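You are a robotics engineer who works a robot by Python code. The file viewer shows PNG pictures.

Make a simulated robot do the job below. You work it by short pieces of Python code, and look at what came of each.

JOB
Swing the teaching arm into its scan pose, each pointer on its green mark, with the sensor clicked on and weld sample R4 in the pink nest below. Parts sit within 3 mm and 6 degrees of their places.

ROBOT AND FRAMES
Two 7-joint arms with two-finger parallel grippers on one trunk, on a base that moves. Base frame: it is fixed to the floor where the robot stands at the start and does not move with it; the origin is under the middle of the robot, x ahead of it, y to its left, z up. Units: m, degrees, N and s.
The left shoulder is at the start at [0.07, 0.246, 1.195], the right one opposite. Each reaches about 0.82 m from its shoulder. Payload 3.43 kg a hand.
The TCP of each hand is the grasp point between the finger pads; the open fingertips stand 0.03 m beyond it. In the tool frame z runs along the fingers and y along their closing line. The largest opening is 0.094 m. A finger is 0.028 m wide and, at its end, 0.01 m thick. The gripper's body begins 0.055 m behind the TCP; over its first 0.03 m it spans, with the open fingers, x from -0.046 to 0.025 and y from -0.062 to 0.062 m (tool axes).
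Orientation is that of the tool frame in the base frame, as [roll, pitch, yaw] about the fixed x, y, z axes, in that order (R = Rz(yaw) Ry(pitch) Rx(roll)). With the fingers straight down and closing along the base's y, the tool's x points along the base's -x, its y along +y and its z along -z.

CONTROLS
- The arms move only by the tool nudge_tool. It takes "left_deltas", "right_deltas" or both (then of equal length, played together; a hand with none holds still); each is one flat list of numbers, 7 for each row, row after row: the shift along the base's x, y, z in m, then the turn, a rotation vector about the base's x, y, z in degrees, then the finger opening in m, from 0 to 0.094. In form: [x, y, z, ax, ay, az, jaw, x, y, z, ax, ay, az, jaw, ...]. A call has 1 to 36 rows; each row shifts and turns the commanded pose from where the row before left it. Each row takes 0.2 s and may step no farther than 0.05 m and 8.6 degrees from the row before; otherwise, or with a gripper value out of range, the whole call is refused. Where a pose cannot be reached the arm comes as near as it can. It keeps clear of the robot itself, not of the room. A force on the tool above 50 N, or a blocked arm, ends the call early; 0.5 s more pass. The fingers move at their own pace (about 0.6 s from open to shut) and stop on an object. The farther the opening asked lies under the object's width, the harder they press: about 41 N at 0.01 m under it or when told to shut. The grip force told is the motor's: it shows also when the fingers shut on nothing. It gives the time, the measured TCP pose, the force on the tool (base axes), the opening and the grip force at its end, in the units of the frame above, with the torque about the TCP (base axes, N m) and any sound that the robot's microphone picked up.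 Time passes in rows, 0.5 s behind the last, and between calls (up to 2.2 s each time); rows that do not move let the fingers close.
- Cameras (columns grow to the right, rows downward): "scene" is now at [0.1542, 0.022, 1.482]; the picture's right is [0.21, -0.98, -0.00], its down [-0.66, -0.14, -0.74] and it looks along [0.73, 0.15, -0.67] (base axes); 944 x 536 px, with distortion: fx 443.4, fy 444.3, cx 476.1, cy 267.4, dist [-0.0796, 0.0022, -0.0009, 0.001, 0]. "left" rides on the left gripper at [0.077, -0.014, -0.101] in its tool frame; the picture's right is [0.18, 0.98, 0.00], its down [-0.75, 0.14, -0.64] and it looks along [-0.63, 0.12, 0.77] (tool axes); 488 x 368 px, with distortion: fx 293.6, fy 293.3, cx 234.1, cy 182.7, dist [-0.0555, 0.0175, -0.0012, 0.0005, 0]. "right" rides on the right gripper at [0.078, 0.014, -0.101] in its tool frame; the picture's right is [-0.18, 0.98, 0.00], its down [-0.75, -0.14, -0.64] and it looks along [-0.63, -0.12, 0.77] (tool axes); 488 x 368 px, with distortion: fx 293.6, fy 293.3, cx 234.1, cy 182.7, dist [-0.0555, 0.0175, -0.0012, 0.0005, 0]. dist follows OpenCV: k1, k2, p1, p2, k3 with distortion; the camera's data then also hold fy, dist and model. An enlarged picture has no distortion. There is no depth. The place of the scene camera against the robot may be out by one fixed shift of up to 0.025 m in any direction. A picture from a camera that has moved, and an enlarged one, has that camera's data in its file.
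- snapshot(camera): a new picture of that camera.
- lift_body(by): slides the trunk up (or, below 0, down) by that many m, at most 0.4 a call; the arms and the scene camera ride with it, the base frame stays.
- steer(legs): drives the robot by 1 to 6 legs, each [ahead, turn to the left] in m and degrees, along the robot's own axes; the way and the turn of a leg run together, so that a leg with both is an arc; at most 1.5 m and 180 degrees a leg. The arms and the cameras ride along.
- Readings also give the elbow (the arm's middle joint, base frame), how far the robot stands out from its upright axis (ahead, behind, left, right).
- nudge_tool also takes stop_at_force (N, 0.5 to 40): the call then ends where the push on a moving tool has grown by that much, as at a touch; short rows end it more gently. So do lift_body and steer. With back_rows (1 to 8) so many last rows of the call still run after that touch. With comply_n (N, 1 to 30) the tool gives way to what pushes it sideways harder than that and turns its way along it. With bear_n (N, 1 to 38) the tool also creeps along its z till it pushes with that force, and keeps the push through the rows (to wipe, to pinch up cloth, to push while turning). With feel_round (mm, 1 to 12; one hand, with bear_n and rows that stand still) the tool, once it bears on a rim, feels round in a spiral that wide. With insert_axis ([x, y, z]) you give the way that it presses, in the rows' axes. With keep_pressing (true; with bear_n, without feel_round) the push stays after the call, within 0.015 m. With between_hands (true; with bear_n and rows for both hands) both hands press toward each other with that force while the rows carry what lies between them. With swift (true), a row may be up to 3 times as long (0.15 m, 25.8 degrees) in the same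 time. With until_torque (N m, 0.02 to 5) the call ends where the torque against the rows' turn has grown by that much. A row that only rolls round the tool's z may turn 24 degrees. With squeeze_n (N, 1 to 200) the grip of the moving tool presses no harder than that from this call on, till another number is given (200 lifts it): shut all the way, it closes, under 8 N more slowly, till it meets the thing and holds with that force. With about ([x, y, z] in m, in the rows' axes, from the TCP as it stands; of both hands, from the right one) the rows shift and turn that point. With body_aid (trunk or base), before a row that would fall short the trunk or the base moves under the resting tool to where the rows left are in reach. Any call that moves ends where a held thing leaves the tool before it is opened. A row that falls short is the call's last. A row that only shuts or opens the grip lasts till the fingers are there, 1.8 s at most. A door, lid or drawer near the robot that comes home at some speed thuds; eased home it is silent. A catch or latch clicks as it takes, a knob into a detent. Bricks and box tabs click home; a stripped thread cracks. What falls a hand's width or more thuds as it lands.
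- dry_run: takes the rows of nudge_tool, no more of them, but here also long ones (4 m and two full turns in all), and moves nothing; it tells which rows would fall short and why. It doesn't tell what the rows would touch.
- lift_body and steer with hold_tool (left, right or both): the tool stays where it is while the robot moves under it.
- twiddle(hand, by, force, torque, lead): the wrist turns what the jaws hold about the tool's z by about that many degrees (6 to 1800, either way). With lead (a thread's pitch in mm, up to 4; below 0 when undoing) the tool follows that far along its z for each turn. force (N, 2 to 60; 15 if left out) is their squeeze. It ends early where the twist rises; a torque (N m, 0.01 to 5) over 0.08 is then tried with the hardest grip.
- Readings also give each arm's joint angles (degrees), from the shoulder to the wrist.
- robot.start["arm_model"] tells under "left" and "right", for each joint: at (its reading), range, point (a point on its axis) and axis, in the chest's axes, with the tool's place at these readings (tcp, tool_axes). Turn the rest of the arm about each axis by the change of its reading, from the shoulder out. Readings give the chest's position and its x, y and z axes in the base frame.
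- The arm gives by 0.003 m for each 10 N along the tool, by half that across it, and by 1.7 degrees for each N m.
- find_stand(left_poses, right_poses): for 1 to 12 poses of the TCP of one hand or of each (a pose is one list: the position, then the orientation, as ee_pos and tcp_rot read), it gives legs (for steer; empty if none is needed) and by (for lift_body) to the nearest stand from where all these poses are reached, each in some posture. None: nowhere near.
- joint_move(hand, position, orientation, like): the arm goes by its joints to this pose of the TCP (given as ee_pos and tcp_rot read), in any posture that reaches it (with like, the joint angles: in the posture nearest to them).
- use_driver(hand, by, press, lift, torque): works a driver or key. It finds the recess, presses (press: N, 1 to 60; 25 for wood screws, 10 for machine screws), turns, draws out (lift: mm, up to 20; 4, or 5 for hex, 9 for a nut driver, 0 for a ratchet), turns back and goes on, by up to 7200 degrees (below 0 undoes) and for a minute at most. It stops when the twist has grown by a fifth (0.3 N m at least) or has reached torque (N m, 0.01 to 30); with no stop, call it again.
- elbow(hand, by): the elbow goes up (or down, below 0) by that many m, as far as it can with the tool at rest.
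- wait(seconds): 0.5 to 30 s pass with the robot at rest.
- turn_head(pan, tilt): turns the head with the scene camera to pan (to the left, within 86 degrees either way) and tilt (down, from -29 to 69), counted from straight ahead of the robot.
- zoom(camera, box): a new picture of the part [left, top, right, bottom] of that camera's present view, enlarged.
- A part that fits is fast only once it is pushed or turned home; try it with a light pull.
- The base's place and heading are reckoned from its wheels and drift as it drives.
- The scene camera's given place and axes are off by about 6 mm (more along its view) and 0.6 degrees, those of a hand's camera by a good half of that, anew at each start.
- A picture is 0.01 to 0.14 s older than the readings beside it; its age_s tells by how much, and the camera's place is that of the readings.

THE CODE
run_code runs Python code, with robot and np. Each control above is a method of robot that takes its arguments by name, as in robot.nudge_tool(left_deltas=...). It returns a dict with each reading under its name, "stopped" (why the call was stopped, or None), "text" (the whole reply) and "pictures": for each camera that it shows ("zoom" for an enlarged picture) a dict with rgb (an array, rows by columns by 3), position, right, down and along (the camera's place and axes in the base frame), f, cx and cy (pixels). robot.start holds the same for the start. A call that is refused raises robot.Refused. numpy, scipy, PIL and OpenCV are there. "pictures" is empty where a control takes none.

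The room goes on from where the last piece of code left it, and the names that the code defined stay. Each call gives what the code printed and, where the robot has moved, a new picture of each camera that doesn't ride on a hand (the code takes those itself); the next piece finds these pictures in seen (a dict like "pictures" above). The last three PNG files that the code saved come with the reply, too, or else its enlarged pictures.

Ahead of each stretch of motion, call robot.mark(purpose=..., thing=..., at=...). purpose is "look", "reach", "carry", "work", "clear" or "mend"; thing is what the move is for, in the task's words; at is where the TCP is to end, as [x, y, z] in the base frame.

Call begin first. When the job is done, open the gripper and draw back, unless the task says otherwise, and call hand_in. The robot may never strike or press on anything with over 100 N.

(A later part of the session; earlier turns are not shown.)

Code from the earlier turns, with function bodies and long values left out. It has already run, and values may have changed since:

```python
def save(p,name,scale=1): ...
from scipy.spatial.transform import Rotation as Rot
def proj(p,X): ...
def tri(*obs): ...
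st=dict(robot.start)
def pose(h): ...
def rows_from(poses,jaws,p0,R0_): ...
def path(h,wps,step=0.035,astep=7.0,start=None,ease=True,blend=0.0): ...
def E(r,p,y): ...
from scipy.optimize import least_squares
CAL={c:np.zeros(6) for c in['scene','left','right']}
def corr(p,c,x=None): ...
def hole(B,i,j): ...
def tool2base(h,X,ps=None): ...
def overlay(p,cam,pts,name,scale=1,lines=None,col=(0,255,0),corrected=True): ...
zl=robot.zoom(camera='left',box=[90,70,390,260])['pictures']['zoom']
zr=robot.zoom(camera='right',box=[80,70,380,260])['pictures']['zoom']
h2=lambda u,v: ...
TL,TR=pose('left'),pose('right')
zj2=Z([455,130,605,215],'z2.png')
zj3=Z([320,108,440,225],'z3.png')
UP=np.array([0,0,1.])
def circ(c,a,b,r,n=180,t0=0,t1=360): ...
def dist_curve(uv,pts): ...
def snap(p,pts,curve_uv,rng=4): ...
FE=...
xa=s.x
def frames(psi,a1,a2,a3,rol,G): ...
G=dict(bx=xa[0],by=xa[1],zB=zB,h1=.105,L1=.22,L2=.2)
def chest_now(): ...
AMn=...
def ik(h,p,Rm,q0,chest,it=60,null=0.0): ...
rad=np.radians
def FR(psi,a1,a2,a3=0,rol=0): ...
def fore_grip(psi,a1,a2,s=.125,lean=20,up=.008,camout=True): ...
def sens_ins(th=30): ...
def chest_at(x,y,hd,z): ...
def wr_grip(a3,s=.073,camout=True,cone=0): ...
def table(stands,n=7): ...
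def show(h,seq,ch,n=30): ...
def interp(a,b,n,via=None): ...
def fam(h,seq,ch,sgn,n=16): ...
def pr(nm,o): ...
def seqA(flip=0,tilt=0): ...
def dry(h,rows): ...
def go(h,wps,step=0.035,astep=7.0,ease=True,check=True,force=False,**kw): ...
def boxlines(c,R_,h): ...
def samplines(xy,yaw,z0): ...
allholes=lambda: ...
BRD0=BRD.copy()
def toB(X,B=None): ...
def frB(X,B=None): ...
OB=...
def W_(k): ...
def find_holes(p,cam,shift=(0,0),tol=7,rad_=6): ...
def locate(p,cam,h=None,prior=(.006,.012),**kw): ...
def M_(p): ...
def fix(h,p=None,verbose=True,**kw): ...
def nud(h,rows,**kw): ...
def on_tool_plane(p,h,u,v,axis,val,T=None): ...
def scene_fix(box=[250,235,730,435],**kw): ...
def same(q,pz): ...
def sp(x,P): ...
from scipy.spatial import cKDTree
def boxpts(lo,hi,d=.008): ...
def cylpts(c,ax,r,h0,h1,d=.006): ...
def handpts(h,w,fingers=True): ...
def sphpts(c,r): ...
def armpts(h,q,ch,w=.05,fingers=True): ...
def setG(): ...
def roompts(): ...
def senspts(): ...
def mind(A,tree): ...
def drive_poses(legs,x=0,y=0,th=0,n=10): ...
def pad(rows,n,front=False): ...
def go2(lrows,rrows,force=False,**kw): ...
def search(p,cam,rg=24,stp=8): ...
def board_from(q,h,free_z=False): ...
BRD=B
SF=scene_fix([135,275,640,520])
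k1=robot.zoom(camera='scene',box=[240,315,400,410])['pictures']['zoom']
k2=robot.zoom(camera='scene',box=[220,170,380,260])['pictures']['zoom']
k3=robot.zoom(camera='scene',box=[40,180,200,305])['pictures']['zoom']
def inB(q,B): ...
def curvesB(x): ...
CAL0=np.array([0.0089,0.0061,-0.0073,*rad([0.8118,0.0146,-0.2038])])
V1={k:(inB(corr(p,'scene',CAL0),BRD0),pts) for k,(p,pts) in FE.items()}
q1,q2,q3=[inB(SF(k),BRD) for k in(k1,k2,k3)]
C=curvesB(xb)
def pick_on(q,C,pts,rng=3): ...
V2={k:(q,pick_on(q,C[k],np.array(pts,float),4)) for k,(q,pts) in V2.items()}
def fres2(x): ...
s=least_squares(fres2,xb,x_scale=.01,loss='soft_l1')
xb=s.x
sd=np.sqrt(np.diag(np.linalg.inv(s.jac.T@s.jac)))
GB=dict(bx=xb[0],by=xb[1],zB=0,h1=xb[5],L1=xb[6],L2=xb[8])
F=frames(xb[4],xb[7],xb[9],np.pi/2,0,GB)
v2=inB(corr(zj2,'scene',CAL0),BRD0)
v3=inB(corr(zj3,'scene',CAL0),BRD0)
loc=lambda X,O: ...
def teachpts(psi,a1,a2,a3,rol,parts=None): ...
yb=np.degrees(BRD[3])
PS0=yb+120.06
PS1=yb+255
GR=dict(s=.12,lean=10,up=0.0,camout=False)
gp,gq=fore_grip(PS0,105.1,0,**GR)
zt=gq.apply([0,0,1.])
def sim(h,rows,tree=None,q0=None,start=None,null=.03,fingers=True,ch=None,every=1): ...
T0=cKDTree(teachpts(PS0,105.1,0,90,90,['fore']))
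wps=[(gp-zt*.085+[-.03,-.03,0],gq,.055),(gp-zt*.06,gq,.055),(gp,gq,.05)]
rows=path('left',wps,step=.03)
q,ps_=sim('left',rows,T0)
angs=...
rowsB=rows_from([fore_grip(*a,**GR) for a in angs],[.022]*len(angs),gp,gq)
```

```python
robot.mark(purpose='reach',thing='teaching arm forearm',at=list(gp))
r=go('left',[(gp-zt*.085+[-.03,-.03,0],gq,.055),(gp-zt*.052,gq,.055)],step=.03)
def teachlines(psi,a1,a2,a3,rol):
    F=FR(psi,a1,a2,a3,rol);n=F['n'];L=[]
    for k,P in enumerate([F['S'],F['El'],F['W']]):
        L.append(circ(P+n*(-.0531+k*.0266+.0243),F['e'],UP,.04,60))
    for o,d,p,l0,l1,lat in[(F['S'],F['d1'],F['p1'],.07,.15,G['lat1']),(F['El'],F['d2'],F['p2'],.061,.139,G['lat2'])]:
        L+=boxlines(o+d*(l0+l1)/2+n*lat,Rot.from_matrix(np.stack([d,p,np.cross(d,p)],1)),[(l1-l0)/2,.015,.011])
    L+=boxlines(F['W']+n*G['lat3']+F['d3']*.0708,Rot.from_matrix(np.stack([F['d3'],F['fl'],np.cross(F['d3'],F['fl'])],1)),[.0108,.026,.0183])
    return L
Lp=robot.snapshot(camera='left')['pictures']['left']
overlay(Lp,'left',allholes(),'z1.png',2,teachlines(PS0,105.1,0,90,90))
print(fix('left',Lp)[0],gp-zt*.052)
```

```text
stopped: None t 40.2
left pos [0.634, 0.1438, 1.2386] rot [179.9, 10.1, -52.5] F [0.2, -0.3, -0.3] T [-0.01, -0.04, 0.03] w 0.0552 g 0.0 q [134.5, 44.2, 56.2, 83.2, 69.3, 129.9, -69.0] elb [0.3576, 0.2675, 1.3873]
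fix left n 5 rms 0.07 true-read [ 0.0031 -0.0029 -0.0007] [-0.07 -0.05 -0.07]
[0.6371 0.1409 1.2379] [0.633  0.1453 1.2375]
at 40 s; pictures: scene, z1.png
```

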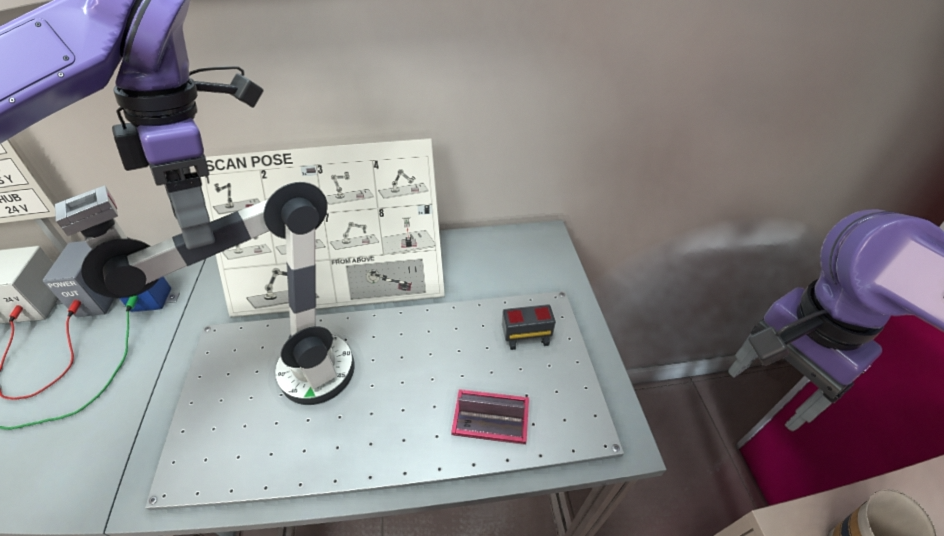

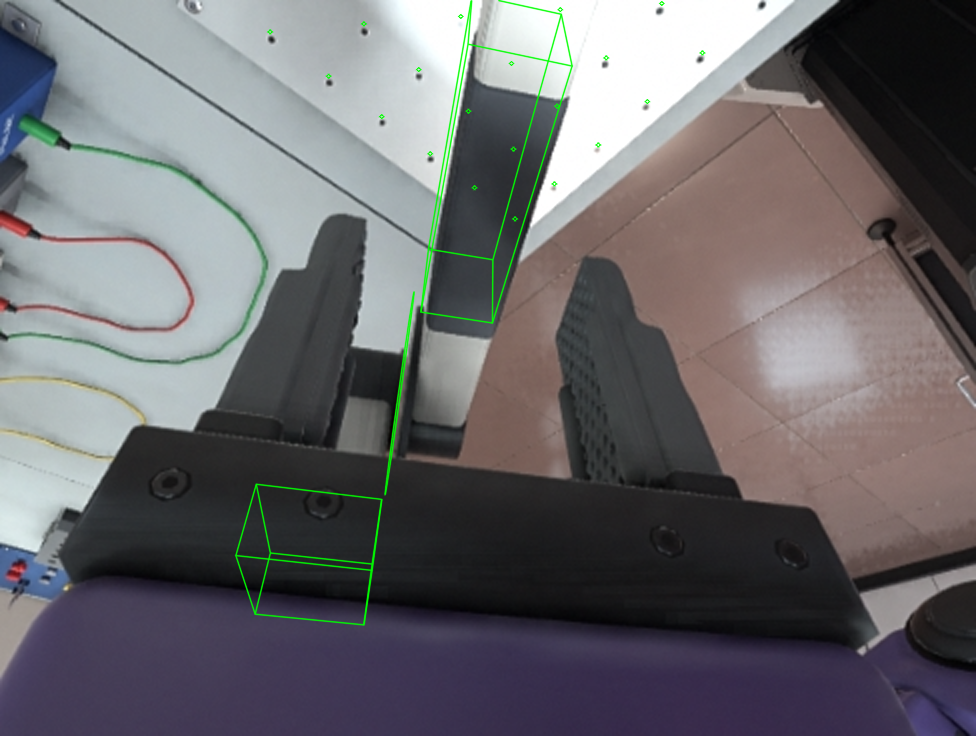

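```python
def fix2(h,p,X=None,uv=None,w=.7,hs=None,prior=(.006,.005)):
    hs=find_holes(p,h) if hs is None else hs;q0=corr(p,h)
    XX=[hole(BRD,*k) for k in hs]+(list(X) if X is not None else []);U=list(hs.values())+(list(uv) if uv is not None else []);Wt=np.array([.4]*len(hs)+[w]*(len(XX)-len(hs)))[:,None]
    s=least_squares(lambda x:np.r_[((proj(corr(q0,h,x),np.array(XX))-np.array(U))/Wt).ravel(),x[:3]/prior[0],x[3:]/prior[1]],np.zeros(6),x_scale=.01,loss='soft_l1')
    q=corr(q0,h,s.x);D=Rot.from_matrix(M_(q)@M_(q0).T);t,Q=pose(h);tt=q['position']+D.apply(t-q0['position'])
    print('fix2',len(hs),'res',s.fun[2*len(hs):-6].round(1),'true-read',(tt-t).round(4),np.degrees(D.as_rotvec()).round(2));return tt,D*Q,q
F=FR(PS0,105.1,0);P=lambda s,l,u:F['El']+F['d2']*s+F['n']*l+F['p2']*u
tt,Qt,q=fix2('left',Lp,[P(.061,.0215,.0145),P(.061,.0005,.0145),P(.139,.0215,.0145),P(.139,.0005,.0145)],[h2(477,84),h2(568,98),h2(427,328),h2(492,337)])
print((tt-pose('left')[0])@np.stack([F['e'],F['n'],UP],1))
overlay(q,'left',allholes(),'z1.png',2,teachlines(PS0,105.1,0,90,90),corrected=False)
zf=robot.zoom(camera='scene',box=[110,150,290,290])['pictures']['zoom']
def fl2(h,w):
    Ls=[]
    for s in(-1,1):
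        for o in(0,.011): Ls.append(tool2base(h,np.array([[.0135,s*(w/2+o),0],[.0135,s*(w/2+o),.03],[-.0135,s*(w/2+o),.03],[-.0135,s*(w/2+o),0]])))
    Ls+=boxlines(tool2base(h,[0,0,-.065]),pose(h)[1],[.024,.062,.009])
    return Ls
overlay(SF(zf),'scene',None,'z2.png',1,fl2('left',.055)+teachlines(PS0,105.1,0,90,90),corrected=False)
```

```text
fix2 5 res [-1.6 -2.   0.9  1.7 -0.2 -0.3  0.4  0.2] true-read [ 0.0067 -0.0045  0.0003] [0.08 0.39 0.07]
[-0.0076  0.0025  0.0003]
at 40 s; pictures: z1.png, z2.png
```

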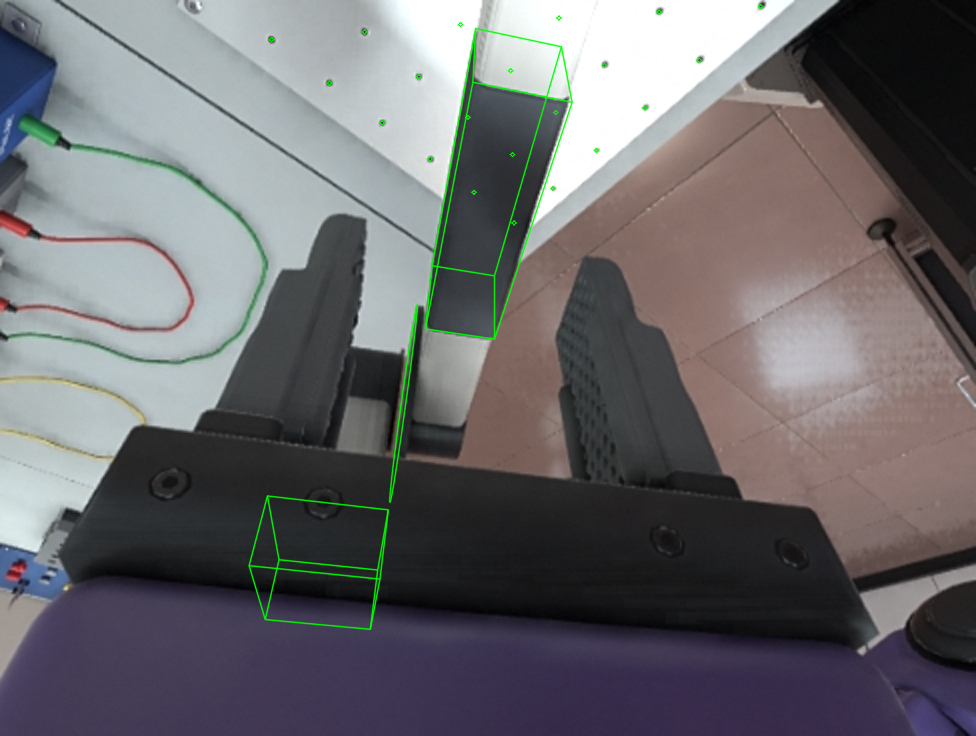

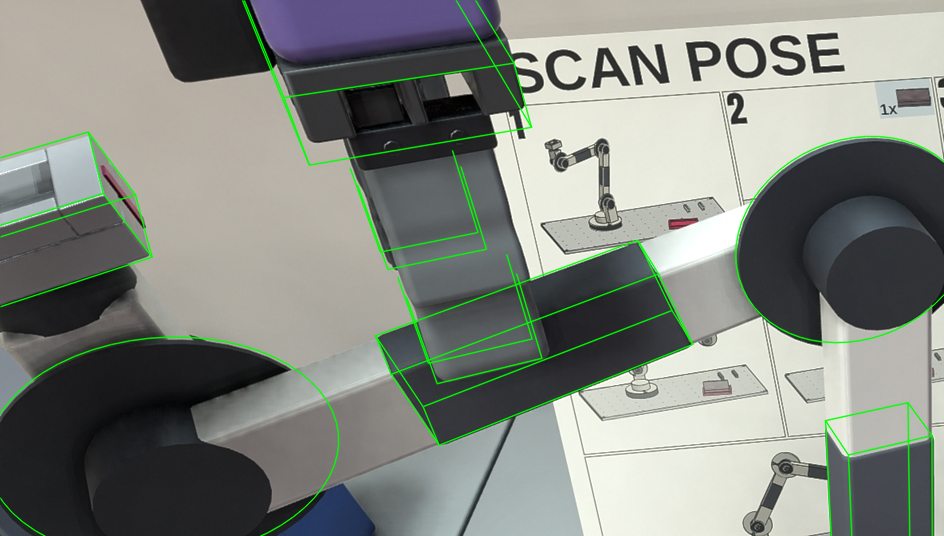

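```python
r=robot.snapshot(camera='left');Lp2=r['pictures']['left'];print(r.keys(),Lp2['position'],Lp['position'],Lp2['age_s'],Lp['age_s'])
print(np.abs(Lp2['rgb'].astype(int)-Lp['rgb']).mean())
overlay(same(q,Lp2),'left',allholes(),'z1.png',2,teachlines(PS0,105.1,0,90,90),corrected=False)
def fl3(T,w):
    Ls=[]
    for s in(-1,1):
        for o in(0,.011): Ls.append(tool2base('left',np.array([[.0135,s*(w/2+o),0],[.0135,s*(w/2+o),.03],[-.0135,s*(w/2+o),.03],[-.0135,s*(w/2+o),0]]),T))
    return Ls+boxlines(tool2base('left',[0,0,-.065],T),T[1],[.023,.062,.009])
overlay(SF(zf),'scene',None,'z2.png',1,fl3((tt,Qt),.055),corrected=False)
```

```text
dict_keys(['stopped', 'text', 'taken', 'pictures']) [0.7015 0.0796 1.3234] [0.7015 0.0796 1.3234] 0.042 0.042
6.509986041815158
at 40 s; pictures: z1.png, z2.png
```

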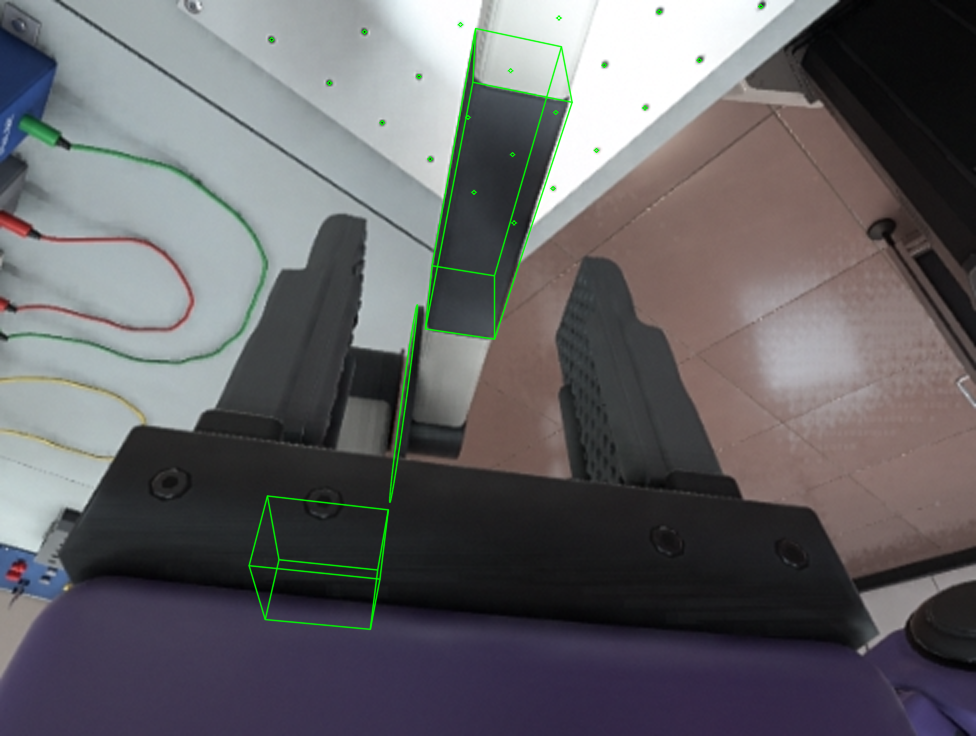

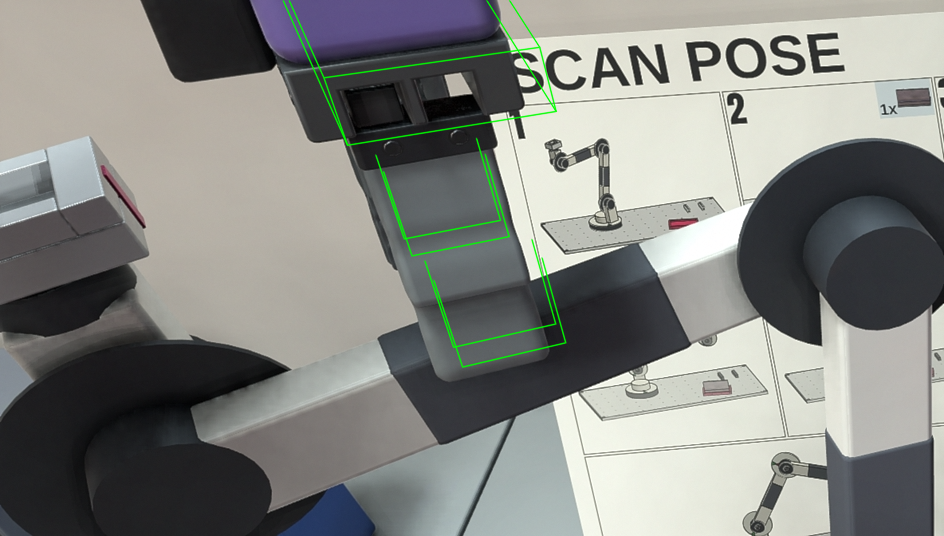

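```python
zl2=robot.zoom(camera='left',box=[130,20,350,240])['pictures']['zoom']
overlay(zl2,'left',None,'z1.png',2,fl3(pose('left'),.055)[:4]+teachlines(PS0,105.1,0,90,90))
t,Q=pose('left');c_=corr(zl2,'left');print(Q.inv().apply(c_['position']-t),Q.inv().apply(zl2['position']-t),Q.inv().apply(zl2['along']))
print(TL[1].inv().apply(zl['position']-TL[0]),TR[1].inv().apply(zr['position']-TR[0]))
print((t-F['El'])@np.stack([F['e'],F['n'],UP],1))
```

```text
[ 0.0786 -0.0156 -0.1042] [ 0.0757 -0.0143 -0.0996] [-0.6305  0.1202  0.7668]
[ 0.0782 -0.0137 -0.0994] [ 0.0764  0.0149 -0.1024]
[0.1092 0.0109 0.0523]
at 40 s; pictures: z1.png
```

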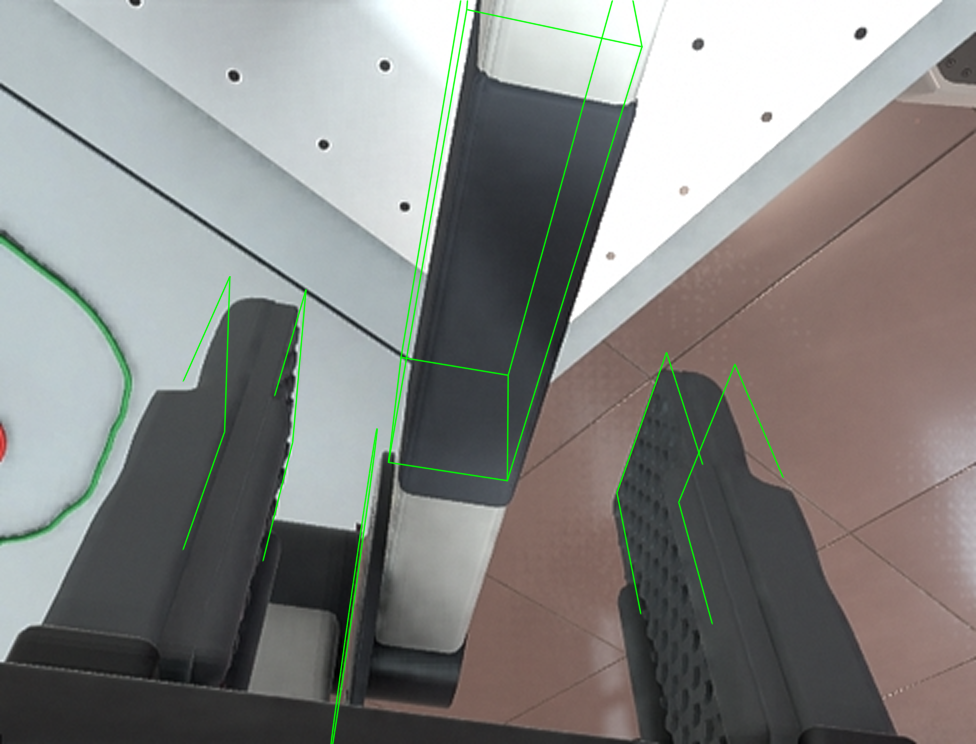

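```python
MNT={}
for h,pz_,T in(('left',zl,TL),('right',zr,TR)):
    c_=corr(pz_,h);MNT[h]=(T[1].inv().apply(c_['position']-T[0]),T[1].inv().as_matrix()@M_(c_));print(h,MNT[h][0],MNT[h][1].T.round(3).tolist())
def withT(p,h,T):
    o=dict(p);o['position']=T[0]+T[1].apply(MNT[h][0]);o['right'],o['down'],o['along']=(T[1].as_matrix()@MNT[h][1]).T;return o
def snapH(h,box=None):
    p=robot.zoom(camera=h,box=box)['pictures']['zoom'] if box else robot.snapshot(camera=h)['pictures'][h]
    return withT(p,h,pose(h))
CAL['none']=np.zeros(6)
def fix3(h,obs=(),holes=None,prior=(.004,.004),verbose=True):
    """true tool pose from hand pictures; obs: (pic,X,uv,sigma)"""
    t,Q=pose(h);obs=list(obs)
    if holes is not None:
        hs=search(holes,'none',4,4)
        if hs: obs.append((holes,[hole(BRD,*k) for k in hs],list(hs.values()),.4))
    mk=lambda x:(t+x[:3],Rot.from_rotvec(x[3:])*Q)
    s=least_squares(lambda x:np.concatenate([((proj(withT(p,h,mk(x)),np.array(X))-np.array(uv))/sg).ravel() for p,X,uv,sg in obs]+[x[:3]/prior[0],x[3:]/prior[1]]),np.zeros(6),x_scale=.01,loss='soft_l1')
    if verbose: print('fix3',h,'n',(len(s.fun)-6)//2,'rms',np.sqrt(np.mean(s.fun[:-6]**2)).round(2),'true-read',s.x[:3].round(4),np.degrees(s.x[3:]).round(2))
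    return mk(s.x)
p_=snapH('left')
Tt=fix3('left',holes=p_)
Tt=fix3('left',[(p_,[P(.061,.0215,.0145),P(.061,.0005,.0145),P(.139,.0215,.0145),P(.139,.0005,.0145)],[h2(477,84),h2(568,98),h2(427,328),h2(492,337)],1.)],holes=p_)
print((Tt[0]-F['El'])@np.stack([F['e'],F['n'],UP],1))
```

```text
left [ 0.0811 -0.015  -0.1039] [[0.183, 0.983, -0.002], [-0.756, 0.14, -0.64], [-0.629, 0.118, 0.769]]
right [ 0.0754  0.0179 -0.0958] [[-0.183, 0.983, 0.003], [-0.754, -0.138, -0.642], [-0.631, -0.12, 0.767]]
fix3 left n 6 rms 0.15 true-read [ 0.0023 -0.0005  0.0004] [-0.   -0.04 -0.01]
fix3 left n 10 rms 0.59 true-read [ 0.0053 -0.002   0.0006] [0.18 0.35 0.1 ]
[0.1044 0.0139 0.0529]
at 40 s; pictures: none, as the robot has not moved
```

```python
offL=np.array([.003,-.001,0])
rows=path('left',[(gp-offL,gq,.045)],step=.02)+[0,0,0,0,0,0,.04]+[0,0,0,0,0,0,0.]
r=nud('left',rows)
p_=snapH('left',[130,20,350,240]);overlay(p_,'none',None,'z1.png',2,fl3(pose('left'),st['left_width'])[:4]+teachlines(PS0,105.1,0,90,90))
zf=robot.zoom(camera='scene',box=[110,170,290,310])['pictures']['zoom']
overlay(SF(zf),'scene',None,'z2.png',1,fl3(pose('left'),st['left_width'])+teachlines(PS0,105.1,0,90,90),corrected=False)
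print((pose('left')[0]-F['El'])@np.stack([F['e'],F['n'],UP],1))
```

```text
stopped: None t 42.2
left pos [0.6232, 0.1535, 1.1839] rot [-179.8, 9.8, -52.6] F [0.4, -0.6, 0.6] T [-0.04, 0.04, -0.06] w 0.0254 g 40.9 q [130.5, 50.7, 56.8, 91.4, 68.4, 122.7, -61.7] elb [0.3479, 0.2896, 1.3619]
[ 0.1235  0.0082 -0.0024]
at 42 s; pictures: scene, z1.png, z2.png
```

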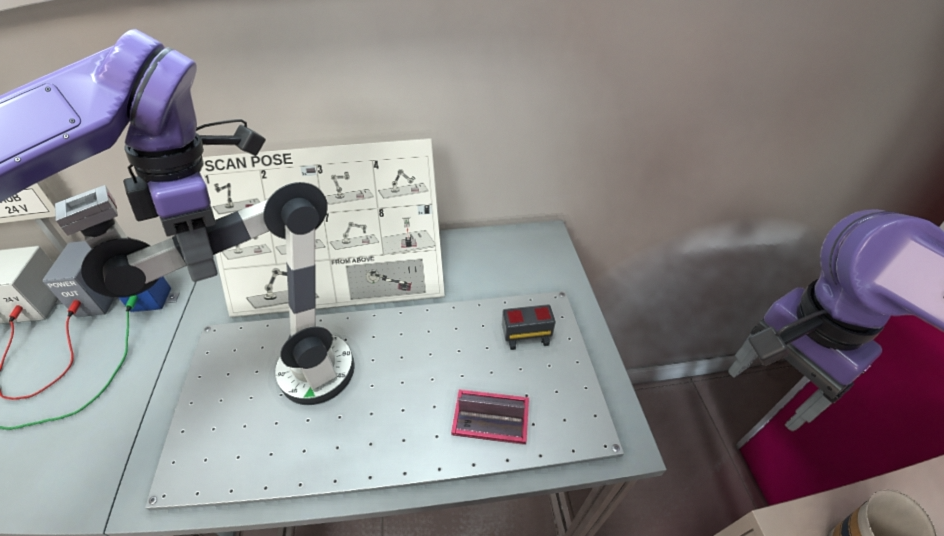

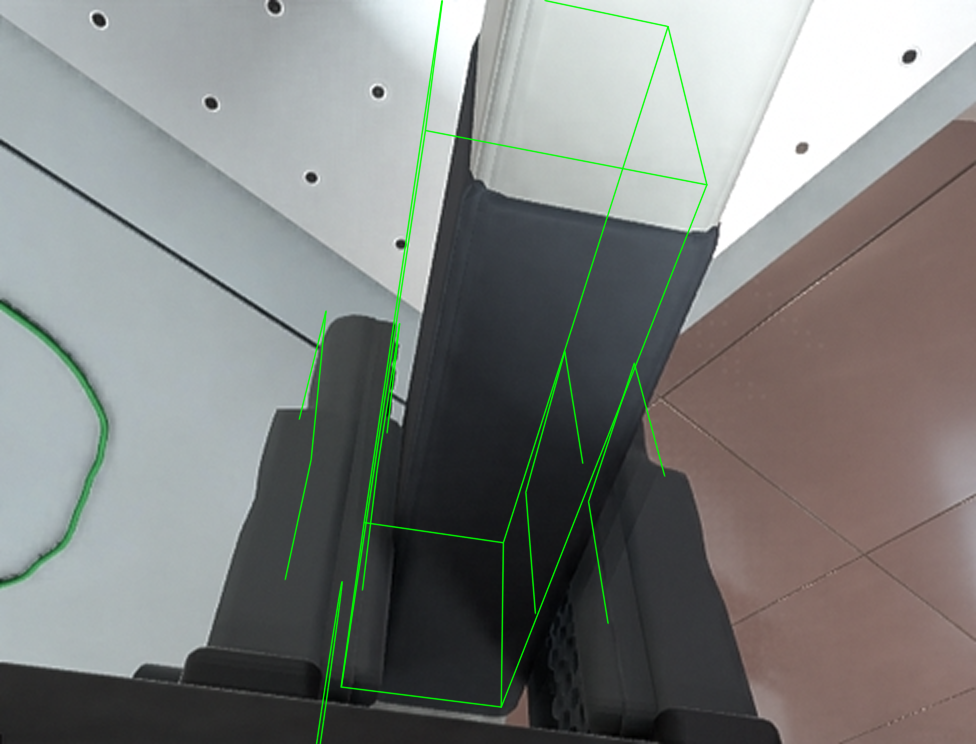

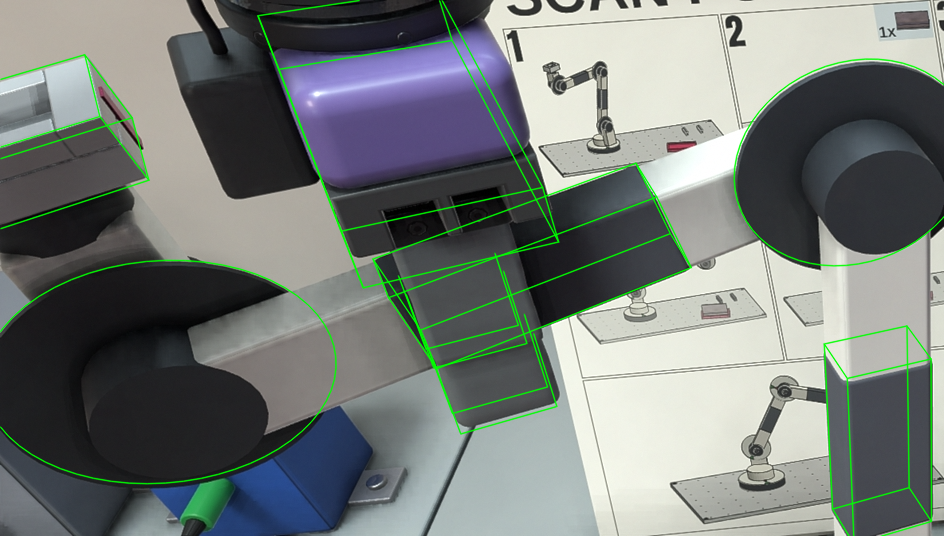

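```python
offL=np.array([.0035,-.0005,0])
robot.mark(purpose='work',thing='teaching arm base joint',at=list(fore_grip(PS1,105.1,0,**GR)[0]))
def about_base(h='left',off=None):
    t=pose(h)[0]+(offL if off is None else off);return [G['bx']-t[0],G['by']-t[1],0.]
r=nud('left',[[0,0,0,0,0,a,0] for a in(2,4,4,5,5)],about=about_base(),stop_at_force=25)
```

```text
stopped: None t 43.8
left pos [0.6062, 0.1406, 1.1859] rot [-180.0, 9.9, -33.5] F [2.3, 0.2, -1.1] T [-0.08, 0.01, -0.38] w 0.0255 g 41.2 q [129.8, 52.3, 59.1, 94.1, 69.5, 125.2, -41.6] elb [0.3439, 0.2993, 1.3566]
>> heard: click
at 44 s; pictures: scene
```

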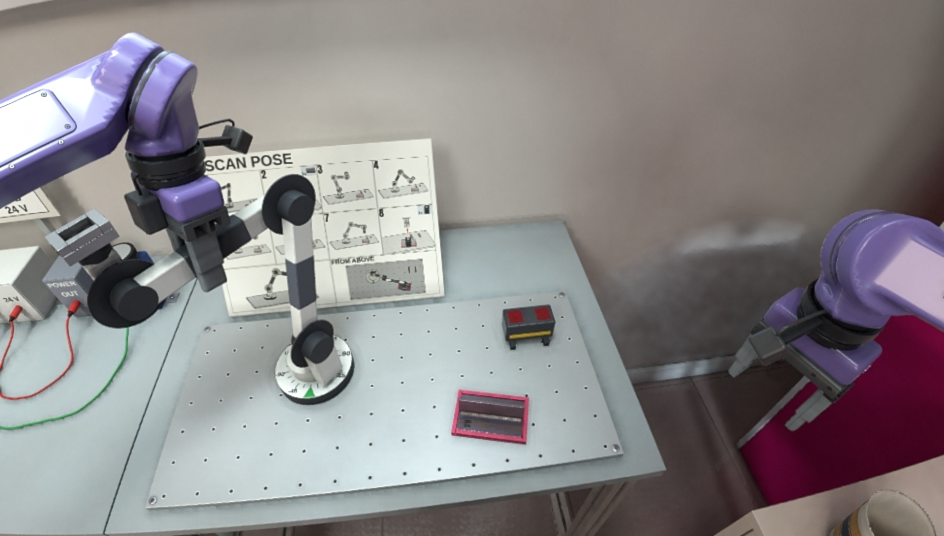

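```python
stp=[3.5]+[6.75]*16+[3.5];print(sum(stp))
rows=[[0,0,0,0,0,a,0] for a in stp]
t=robot.dry_run(left_deltas=[float(x) for x in np.ravel(rows)],about=about_base())['text'] if False else None
r=nud('left',rows,about=about_base());print(r['text'][-300:])
SF=scene_fix([135,275,640,520])
zb1=SF(robot.zoom(camera='scene',box=[240,315,400,410])['pictures']['zoom'])
overlay(zb1,'none',None,'z1.png',1,teachlines(PS1,105.1,0,90,90))
p=SF(robot.zoom(camera='scene',box=[150,130,560,420])['pictures']['zoom']);overlay(p,'none',None,'z2.png',1.5,teachlines(PS1,105.1,0,90,90))
```

```text
115.0
stopped: None t 47.8
left pos [0.6346, 0.033, 1.1854] rot [-179.9, 9.6, 81.3] F [6.8, -3.9, 0.1] T [0.05, 0.12, -0.59] w 0.0255 g 40.6 q [110.9, 48.4, 83.4, 92.9, 75.1, 113.0, 90.0] elb [0.3878, 0.2793, 1.3151]
>> heard: click, click, click, click
ft (down, up): [-0.823, 0.017]
robot x, y, heading: [0.1114, -0.1626, -0.3]
stands out: [0.581, 0.272, 0.512, 0.605]
chest position: [0.113, -0.164, 1.2436]
chest axes: [[1.0, -0.006, -0.0014], [0.006, 1.0, 0.001], [0.0014, -0.0011, 1.0]]
head pan, tilt: [0.0, 46.0]
heard: click, click, click, click
scene fix n 77 rms 0.06 [ 0.0014 -0.0018  0.0023] [-0.02 -0.02  0.  ]
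at 48 s; pictures: scene, z1.png, z2.png
```

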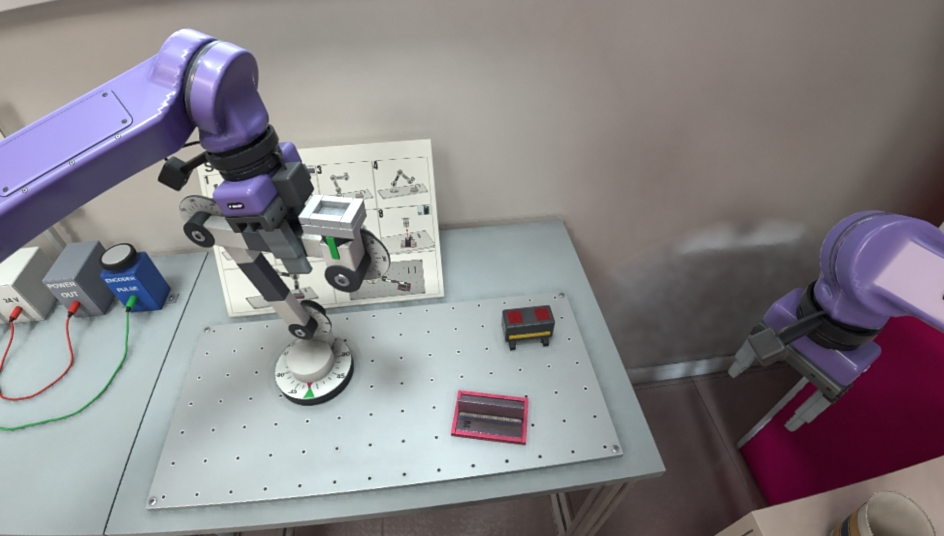

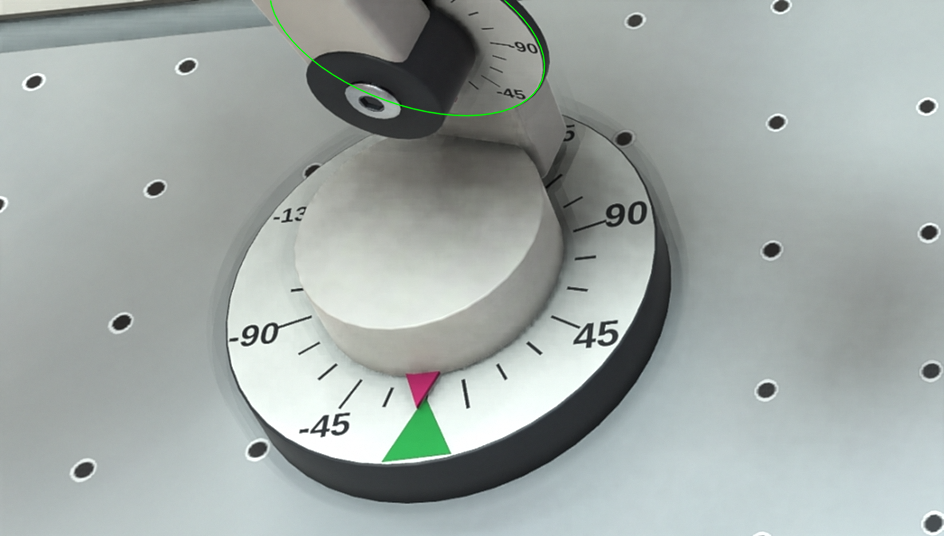

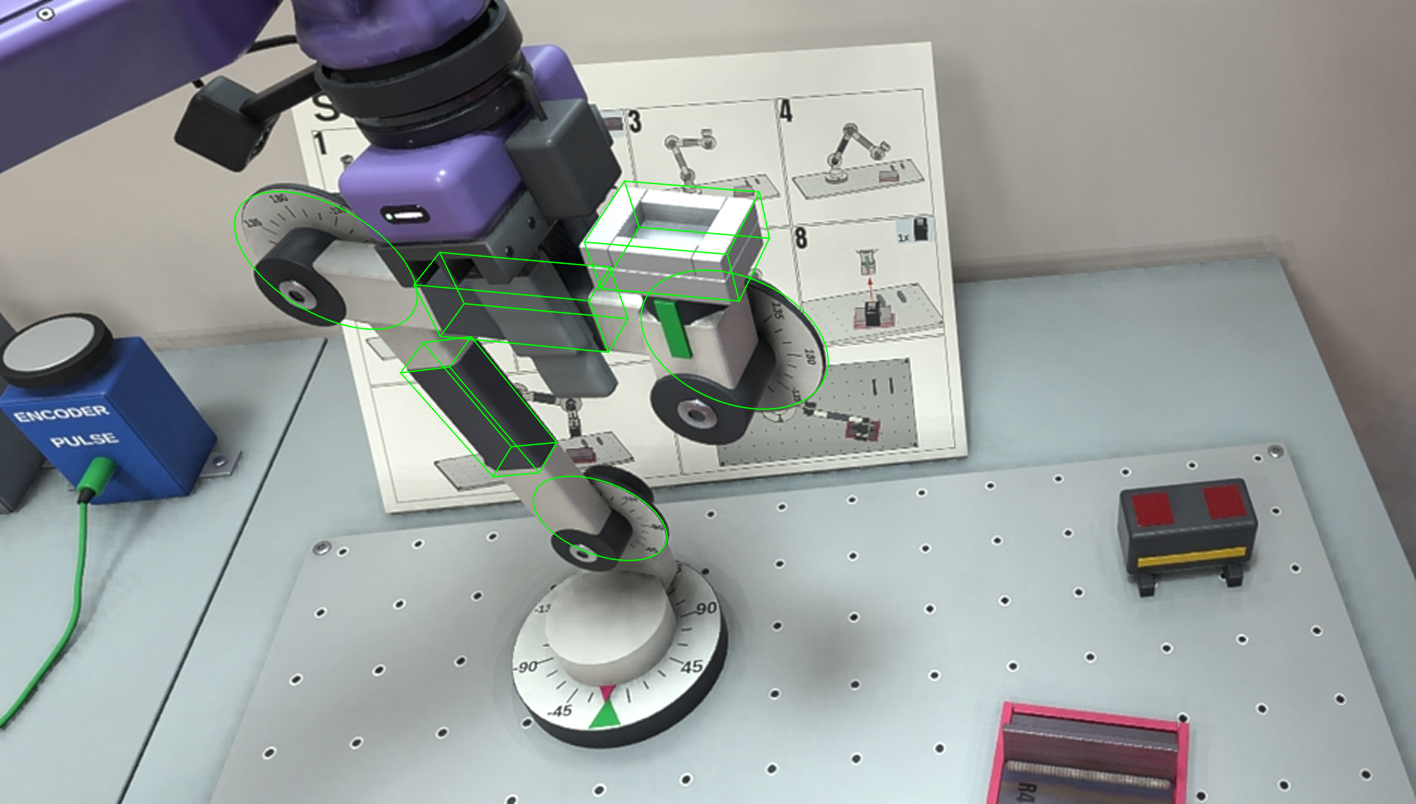

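```python
offL=np.array([.0015,-.0005,0])
F=FR(PS1,105,0);n=F['n']
robot.mark(purpose='work',thing='teaching arm shoulder joint',at=list(fore_grip(PS1,60,-45,**GR)[0]))
stp=[2.5]+[5]*8+[2.5]
rows=[[.0002,-.00003,0,*(-n*a),0] for a in stp]
r=nud('left',rows,about=list(F['S']+n*G['lat2']-pose('left')[0]-offL))
print(fore_grip(PS1,60,-45,**GR)[0],fore_grip(PS1,60,-45,**GR)[1].as_euler('xyz',degrees=True))
SF=scene_fix([135,275,640,520])
p=SF(robot.zoom(camera='scene',box=[230,170,640,460])['pictures']['zoom']);overlay(p,'none',None,'z2.png',1.5,teachlines(PS1,60,-45,45,90))
```

```text
stopped: None t 50.2
left pos [0.6194, -0.0919, 1.0768] rot [179.8, -35.8, 82.2] F [5.3, 3.7, 6.6] T [0.51, 0.01, -0.32] w 0.0255 g 41.5 q [111.8, 5.0, 62.2, 82.8, 54.9, 125.5, 107.4] elb [0.4582, 0.0805, 1.3395]
>> heard: click, click, click, click
[ 0.6204 -0.0957  1.0796] [180.     -35.      82.4258]
scene fix n 64 rms 0.07 [ 0.0015 -0.0019  0.0024] [-0.02 -0.02  0.  ]
at 50 s; pictures: scene, z2.png
```

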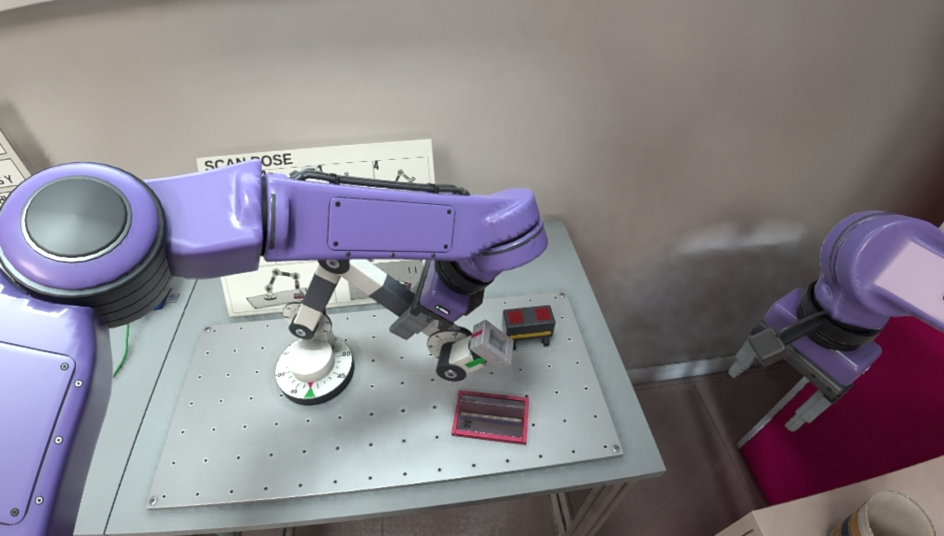

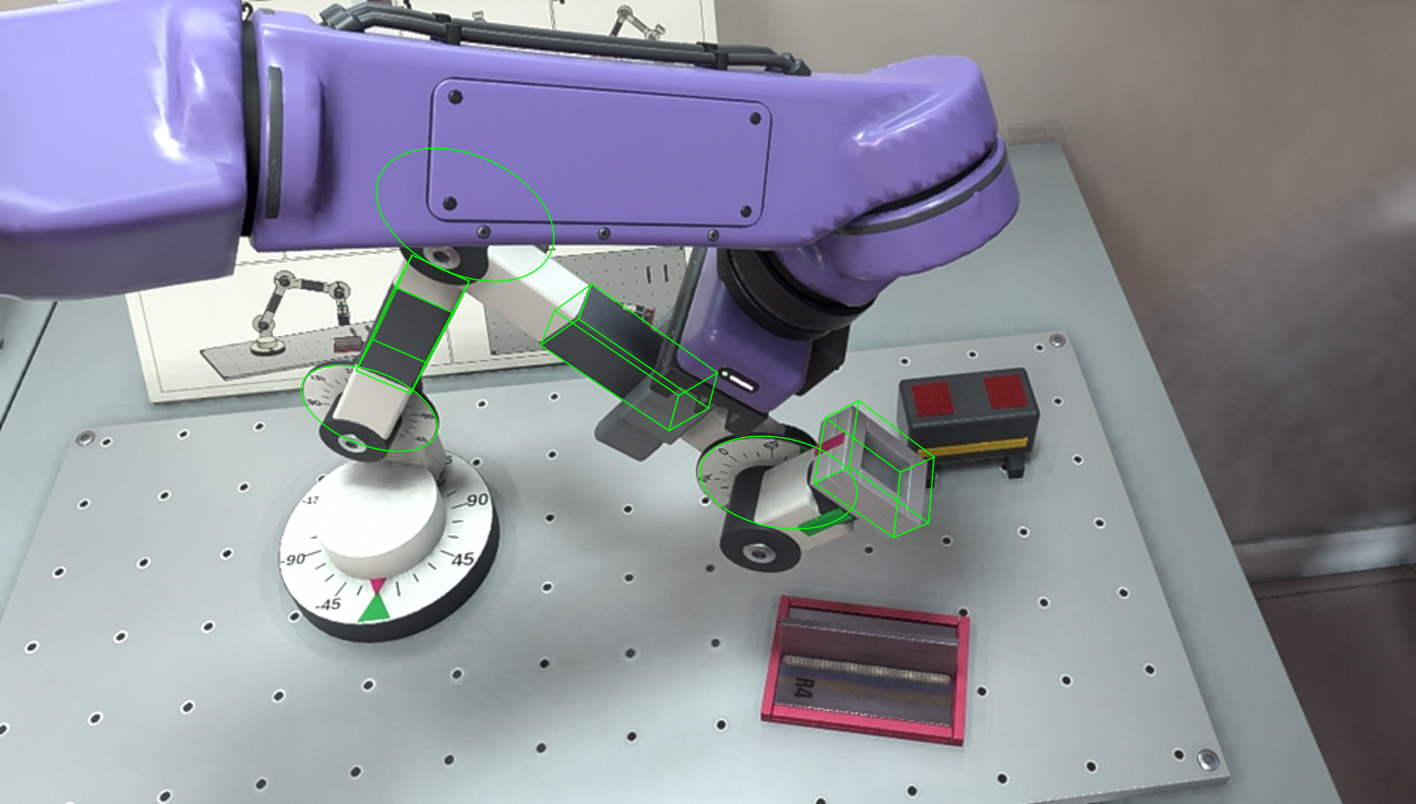

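```python
F=FR(PS1,60,-45)
robot.mark(purpose='work',thing='teaching arm elbow joint',at=list(fore_grip(PS1,60,-15,**GR)[0]))
stp=[2.5]+[5]*5+[2.5]
rows=[[.0002,0,.0002,*(n*a),0] for a in stp]
r=nud('left',rows,about=list(F['El']+n*G['lat2']-pose('left')[0]-offL))
print(fore_grip(PS1,60,-15,**GR)[0],fore_grip(PS1,60,-15,**GR)[1].as_euler('xyz',degrees=True))
SF=scene_fix([135,275,640,520])
p=SF(robot.zoom(camera='scene',box=[230,170,640,460])['pictures']['zoom']);overlay(p,'none',None,'z2.png',1.5,teachlines(PS1,60,-15,75,90))
save(snapH('left'),'z1.png',2);save(snapH('right'),'z3.png',2)
```

```text
stopped: None t 52.1
left pos [0.6168, -0.1231, 1.1213] rot [-179.9, -4.8, 82.7] F [-0.2, 4.9, -15.2] T [-0.24, -0.22, -0.04] w 0.0255 g 41.2 q [105.0, 20.5, 82.8, 88.4, 64.2, 113.6, 112.3] elb [0.4574, 0.1552, 1.3108]
>> heard: click
[ 0.6163 -0.1265  1.1334] [180.      -5.      82.4258]
scene fix n 70 rms 0.07 [ 0.0014 -0.0017  0.0022] [-0.01 -0.01  0.  ]
at 52 s; pictures: scene, z2.png, z1.png, z3.png
```

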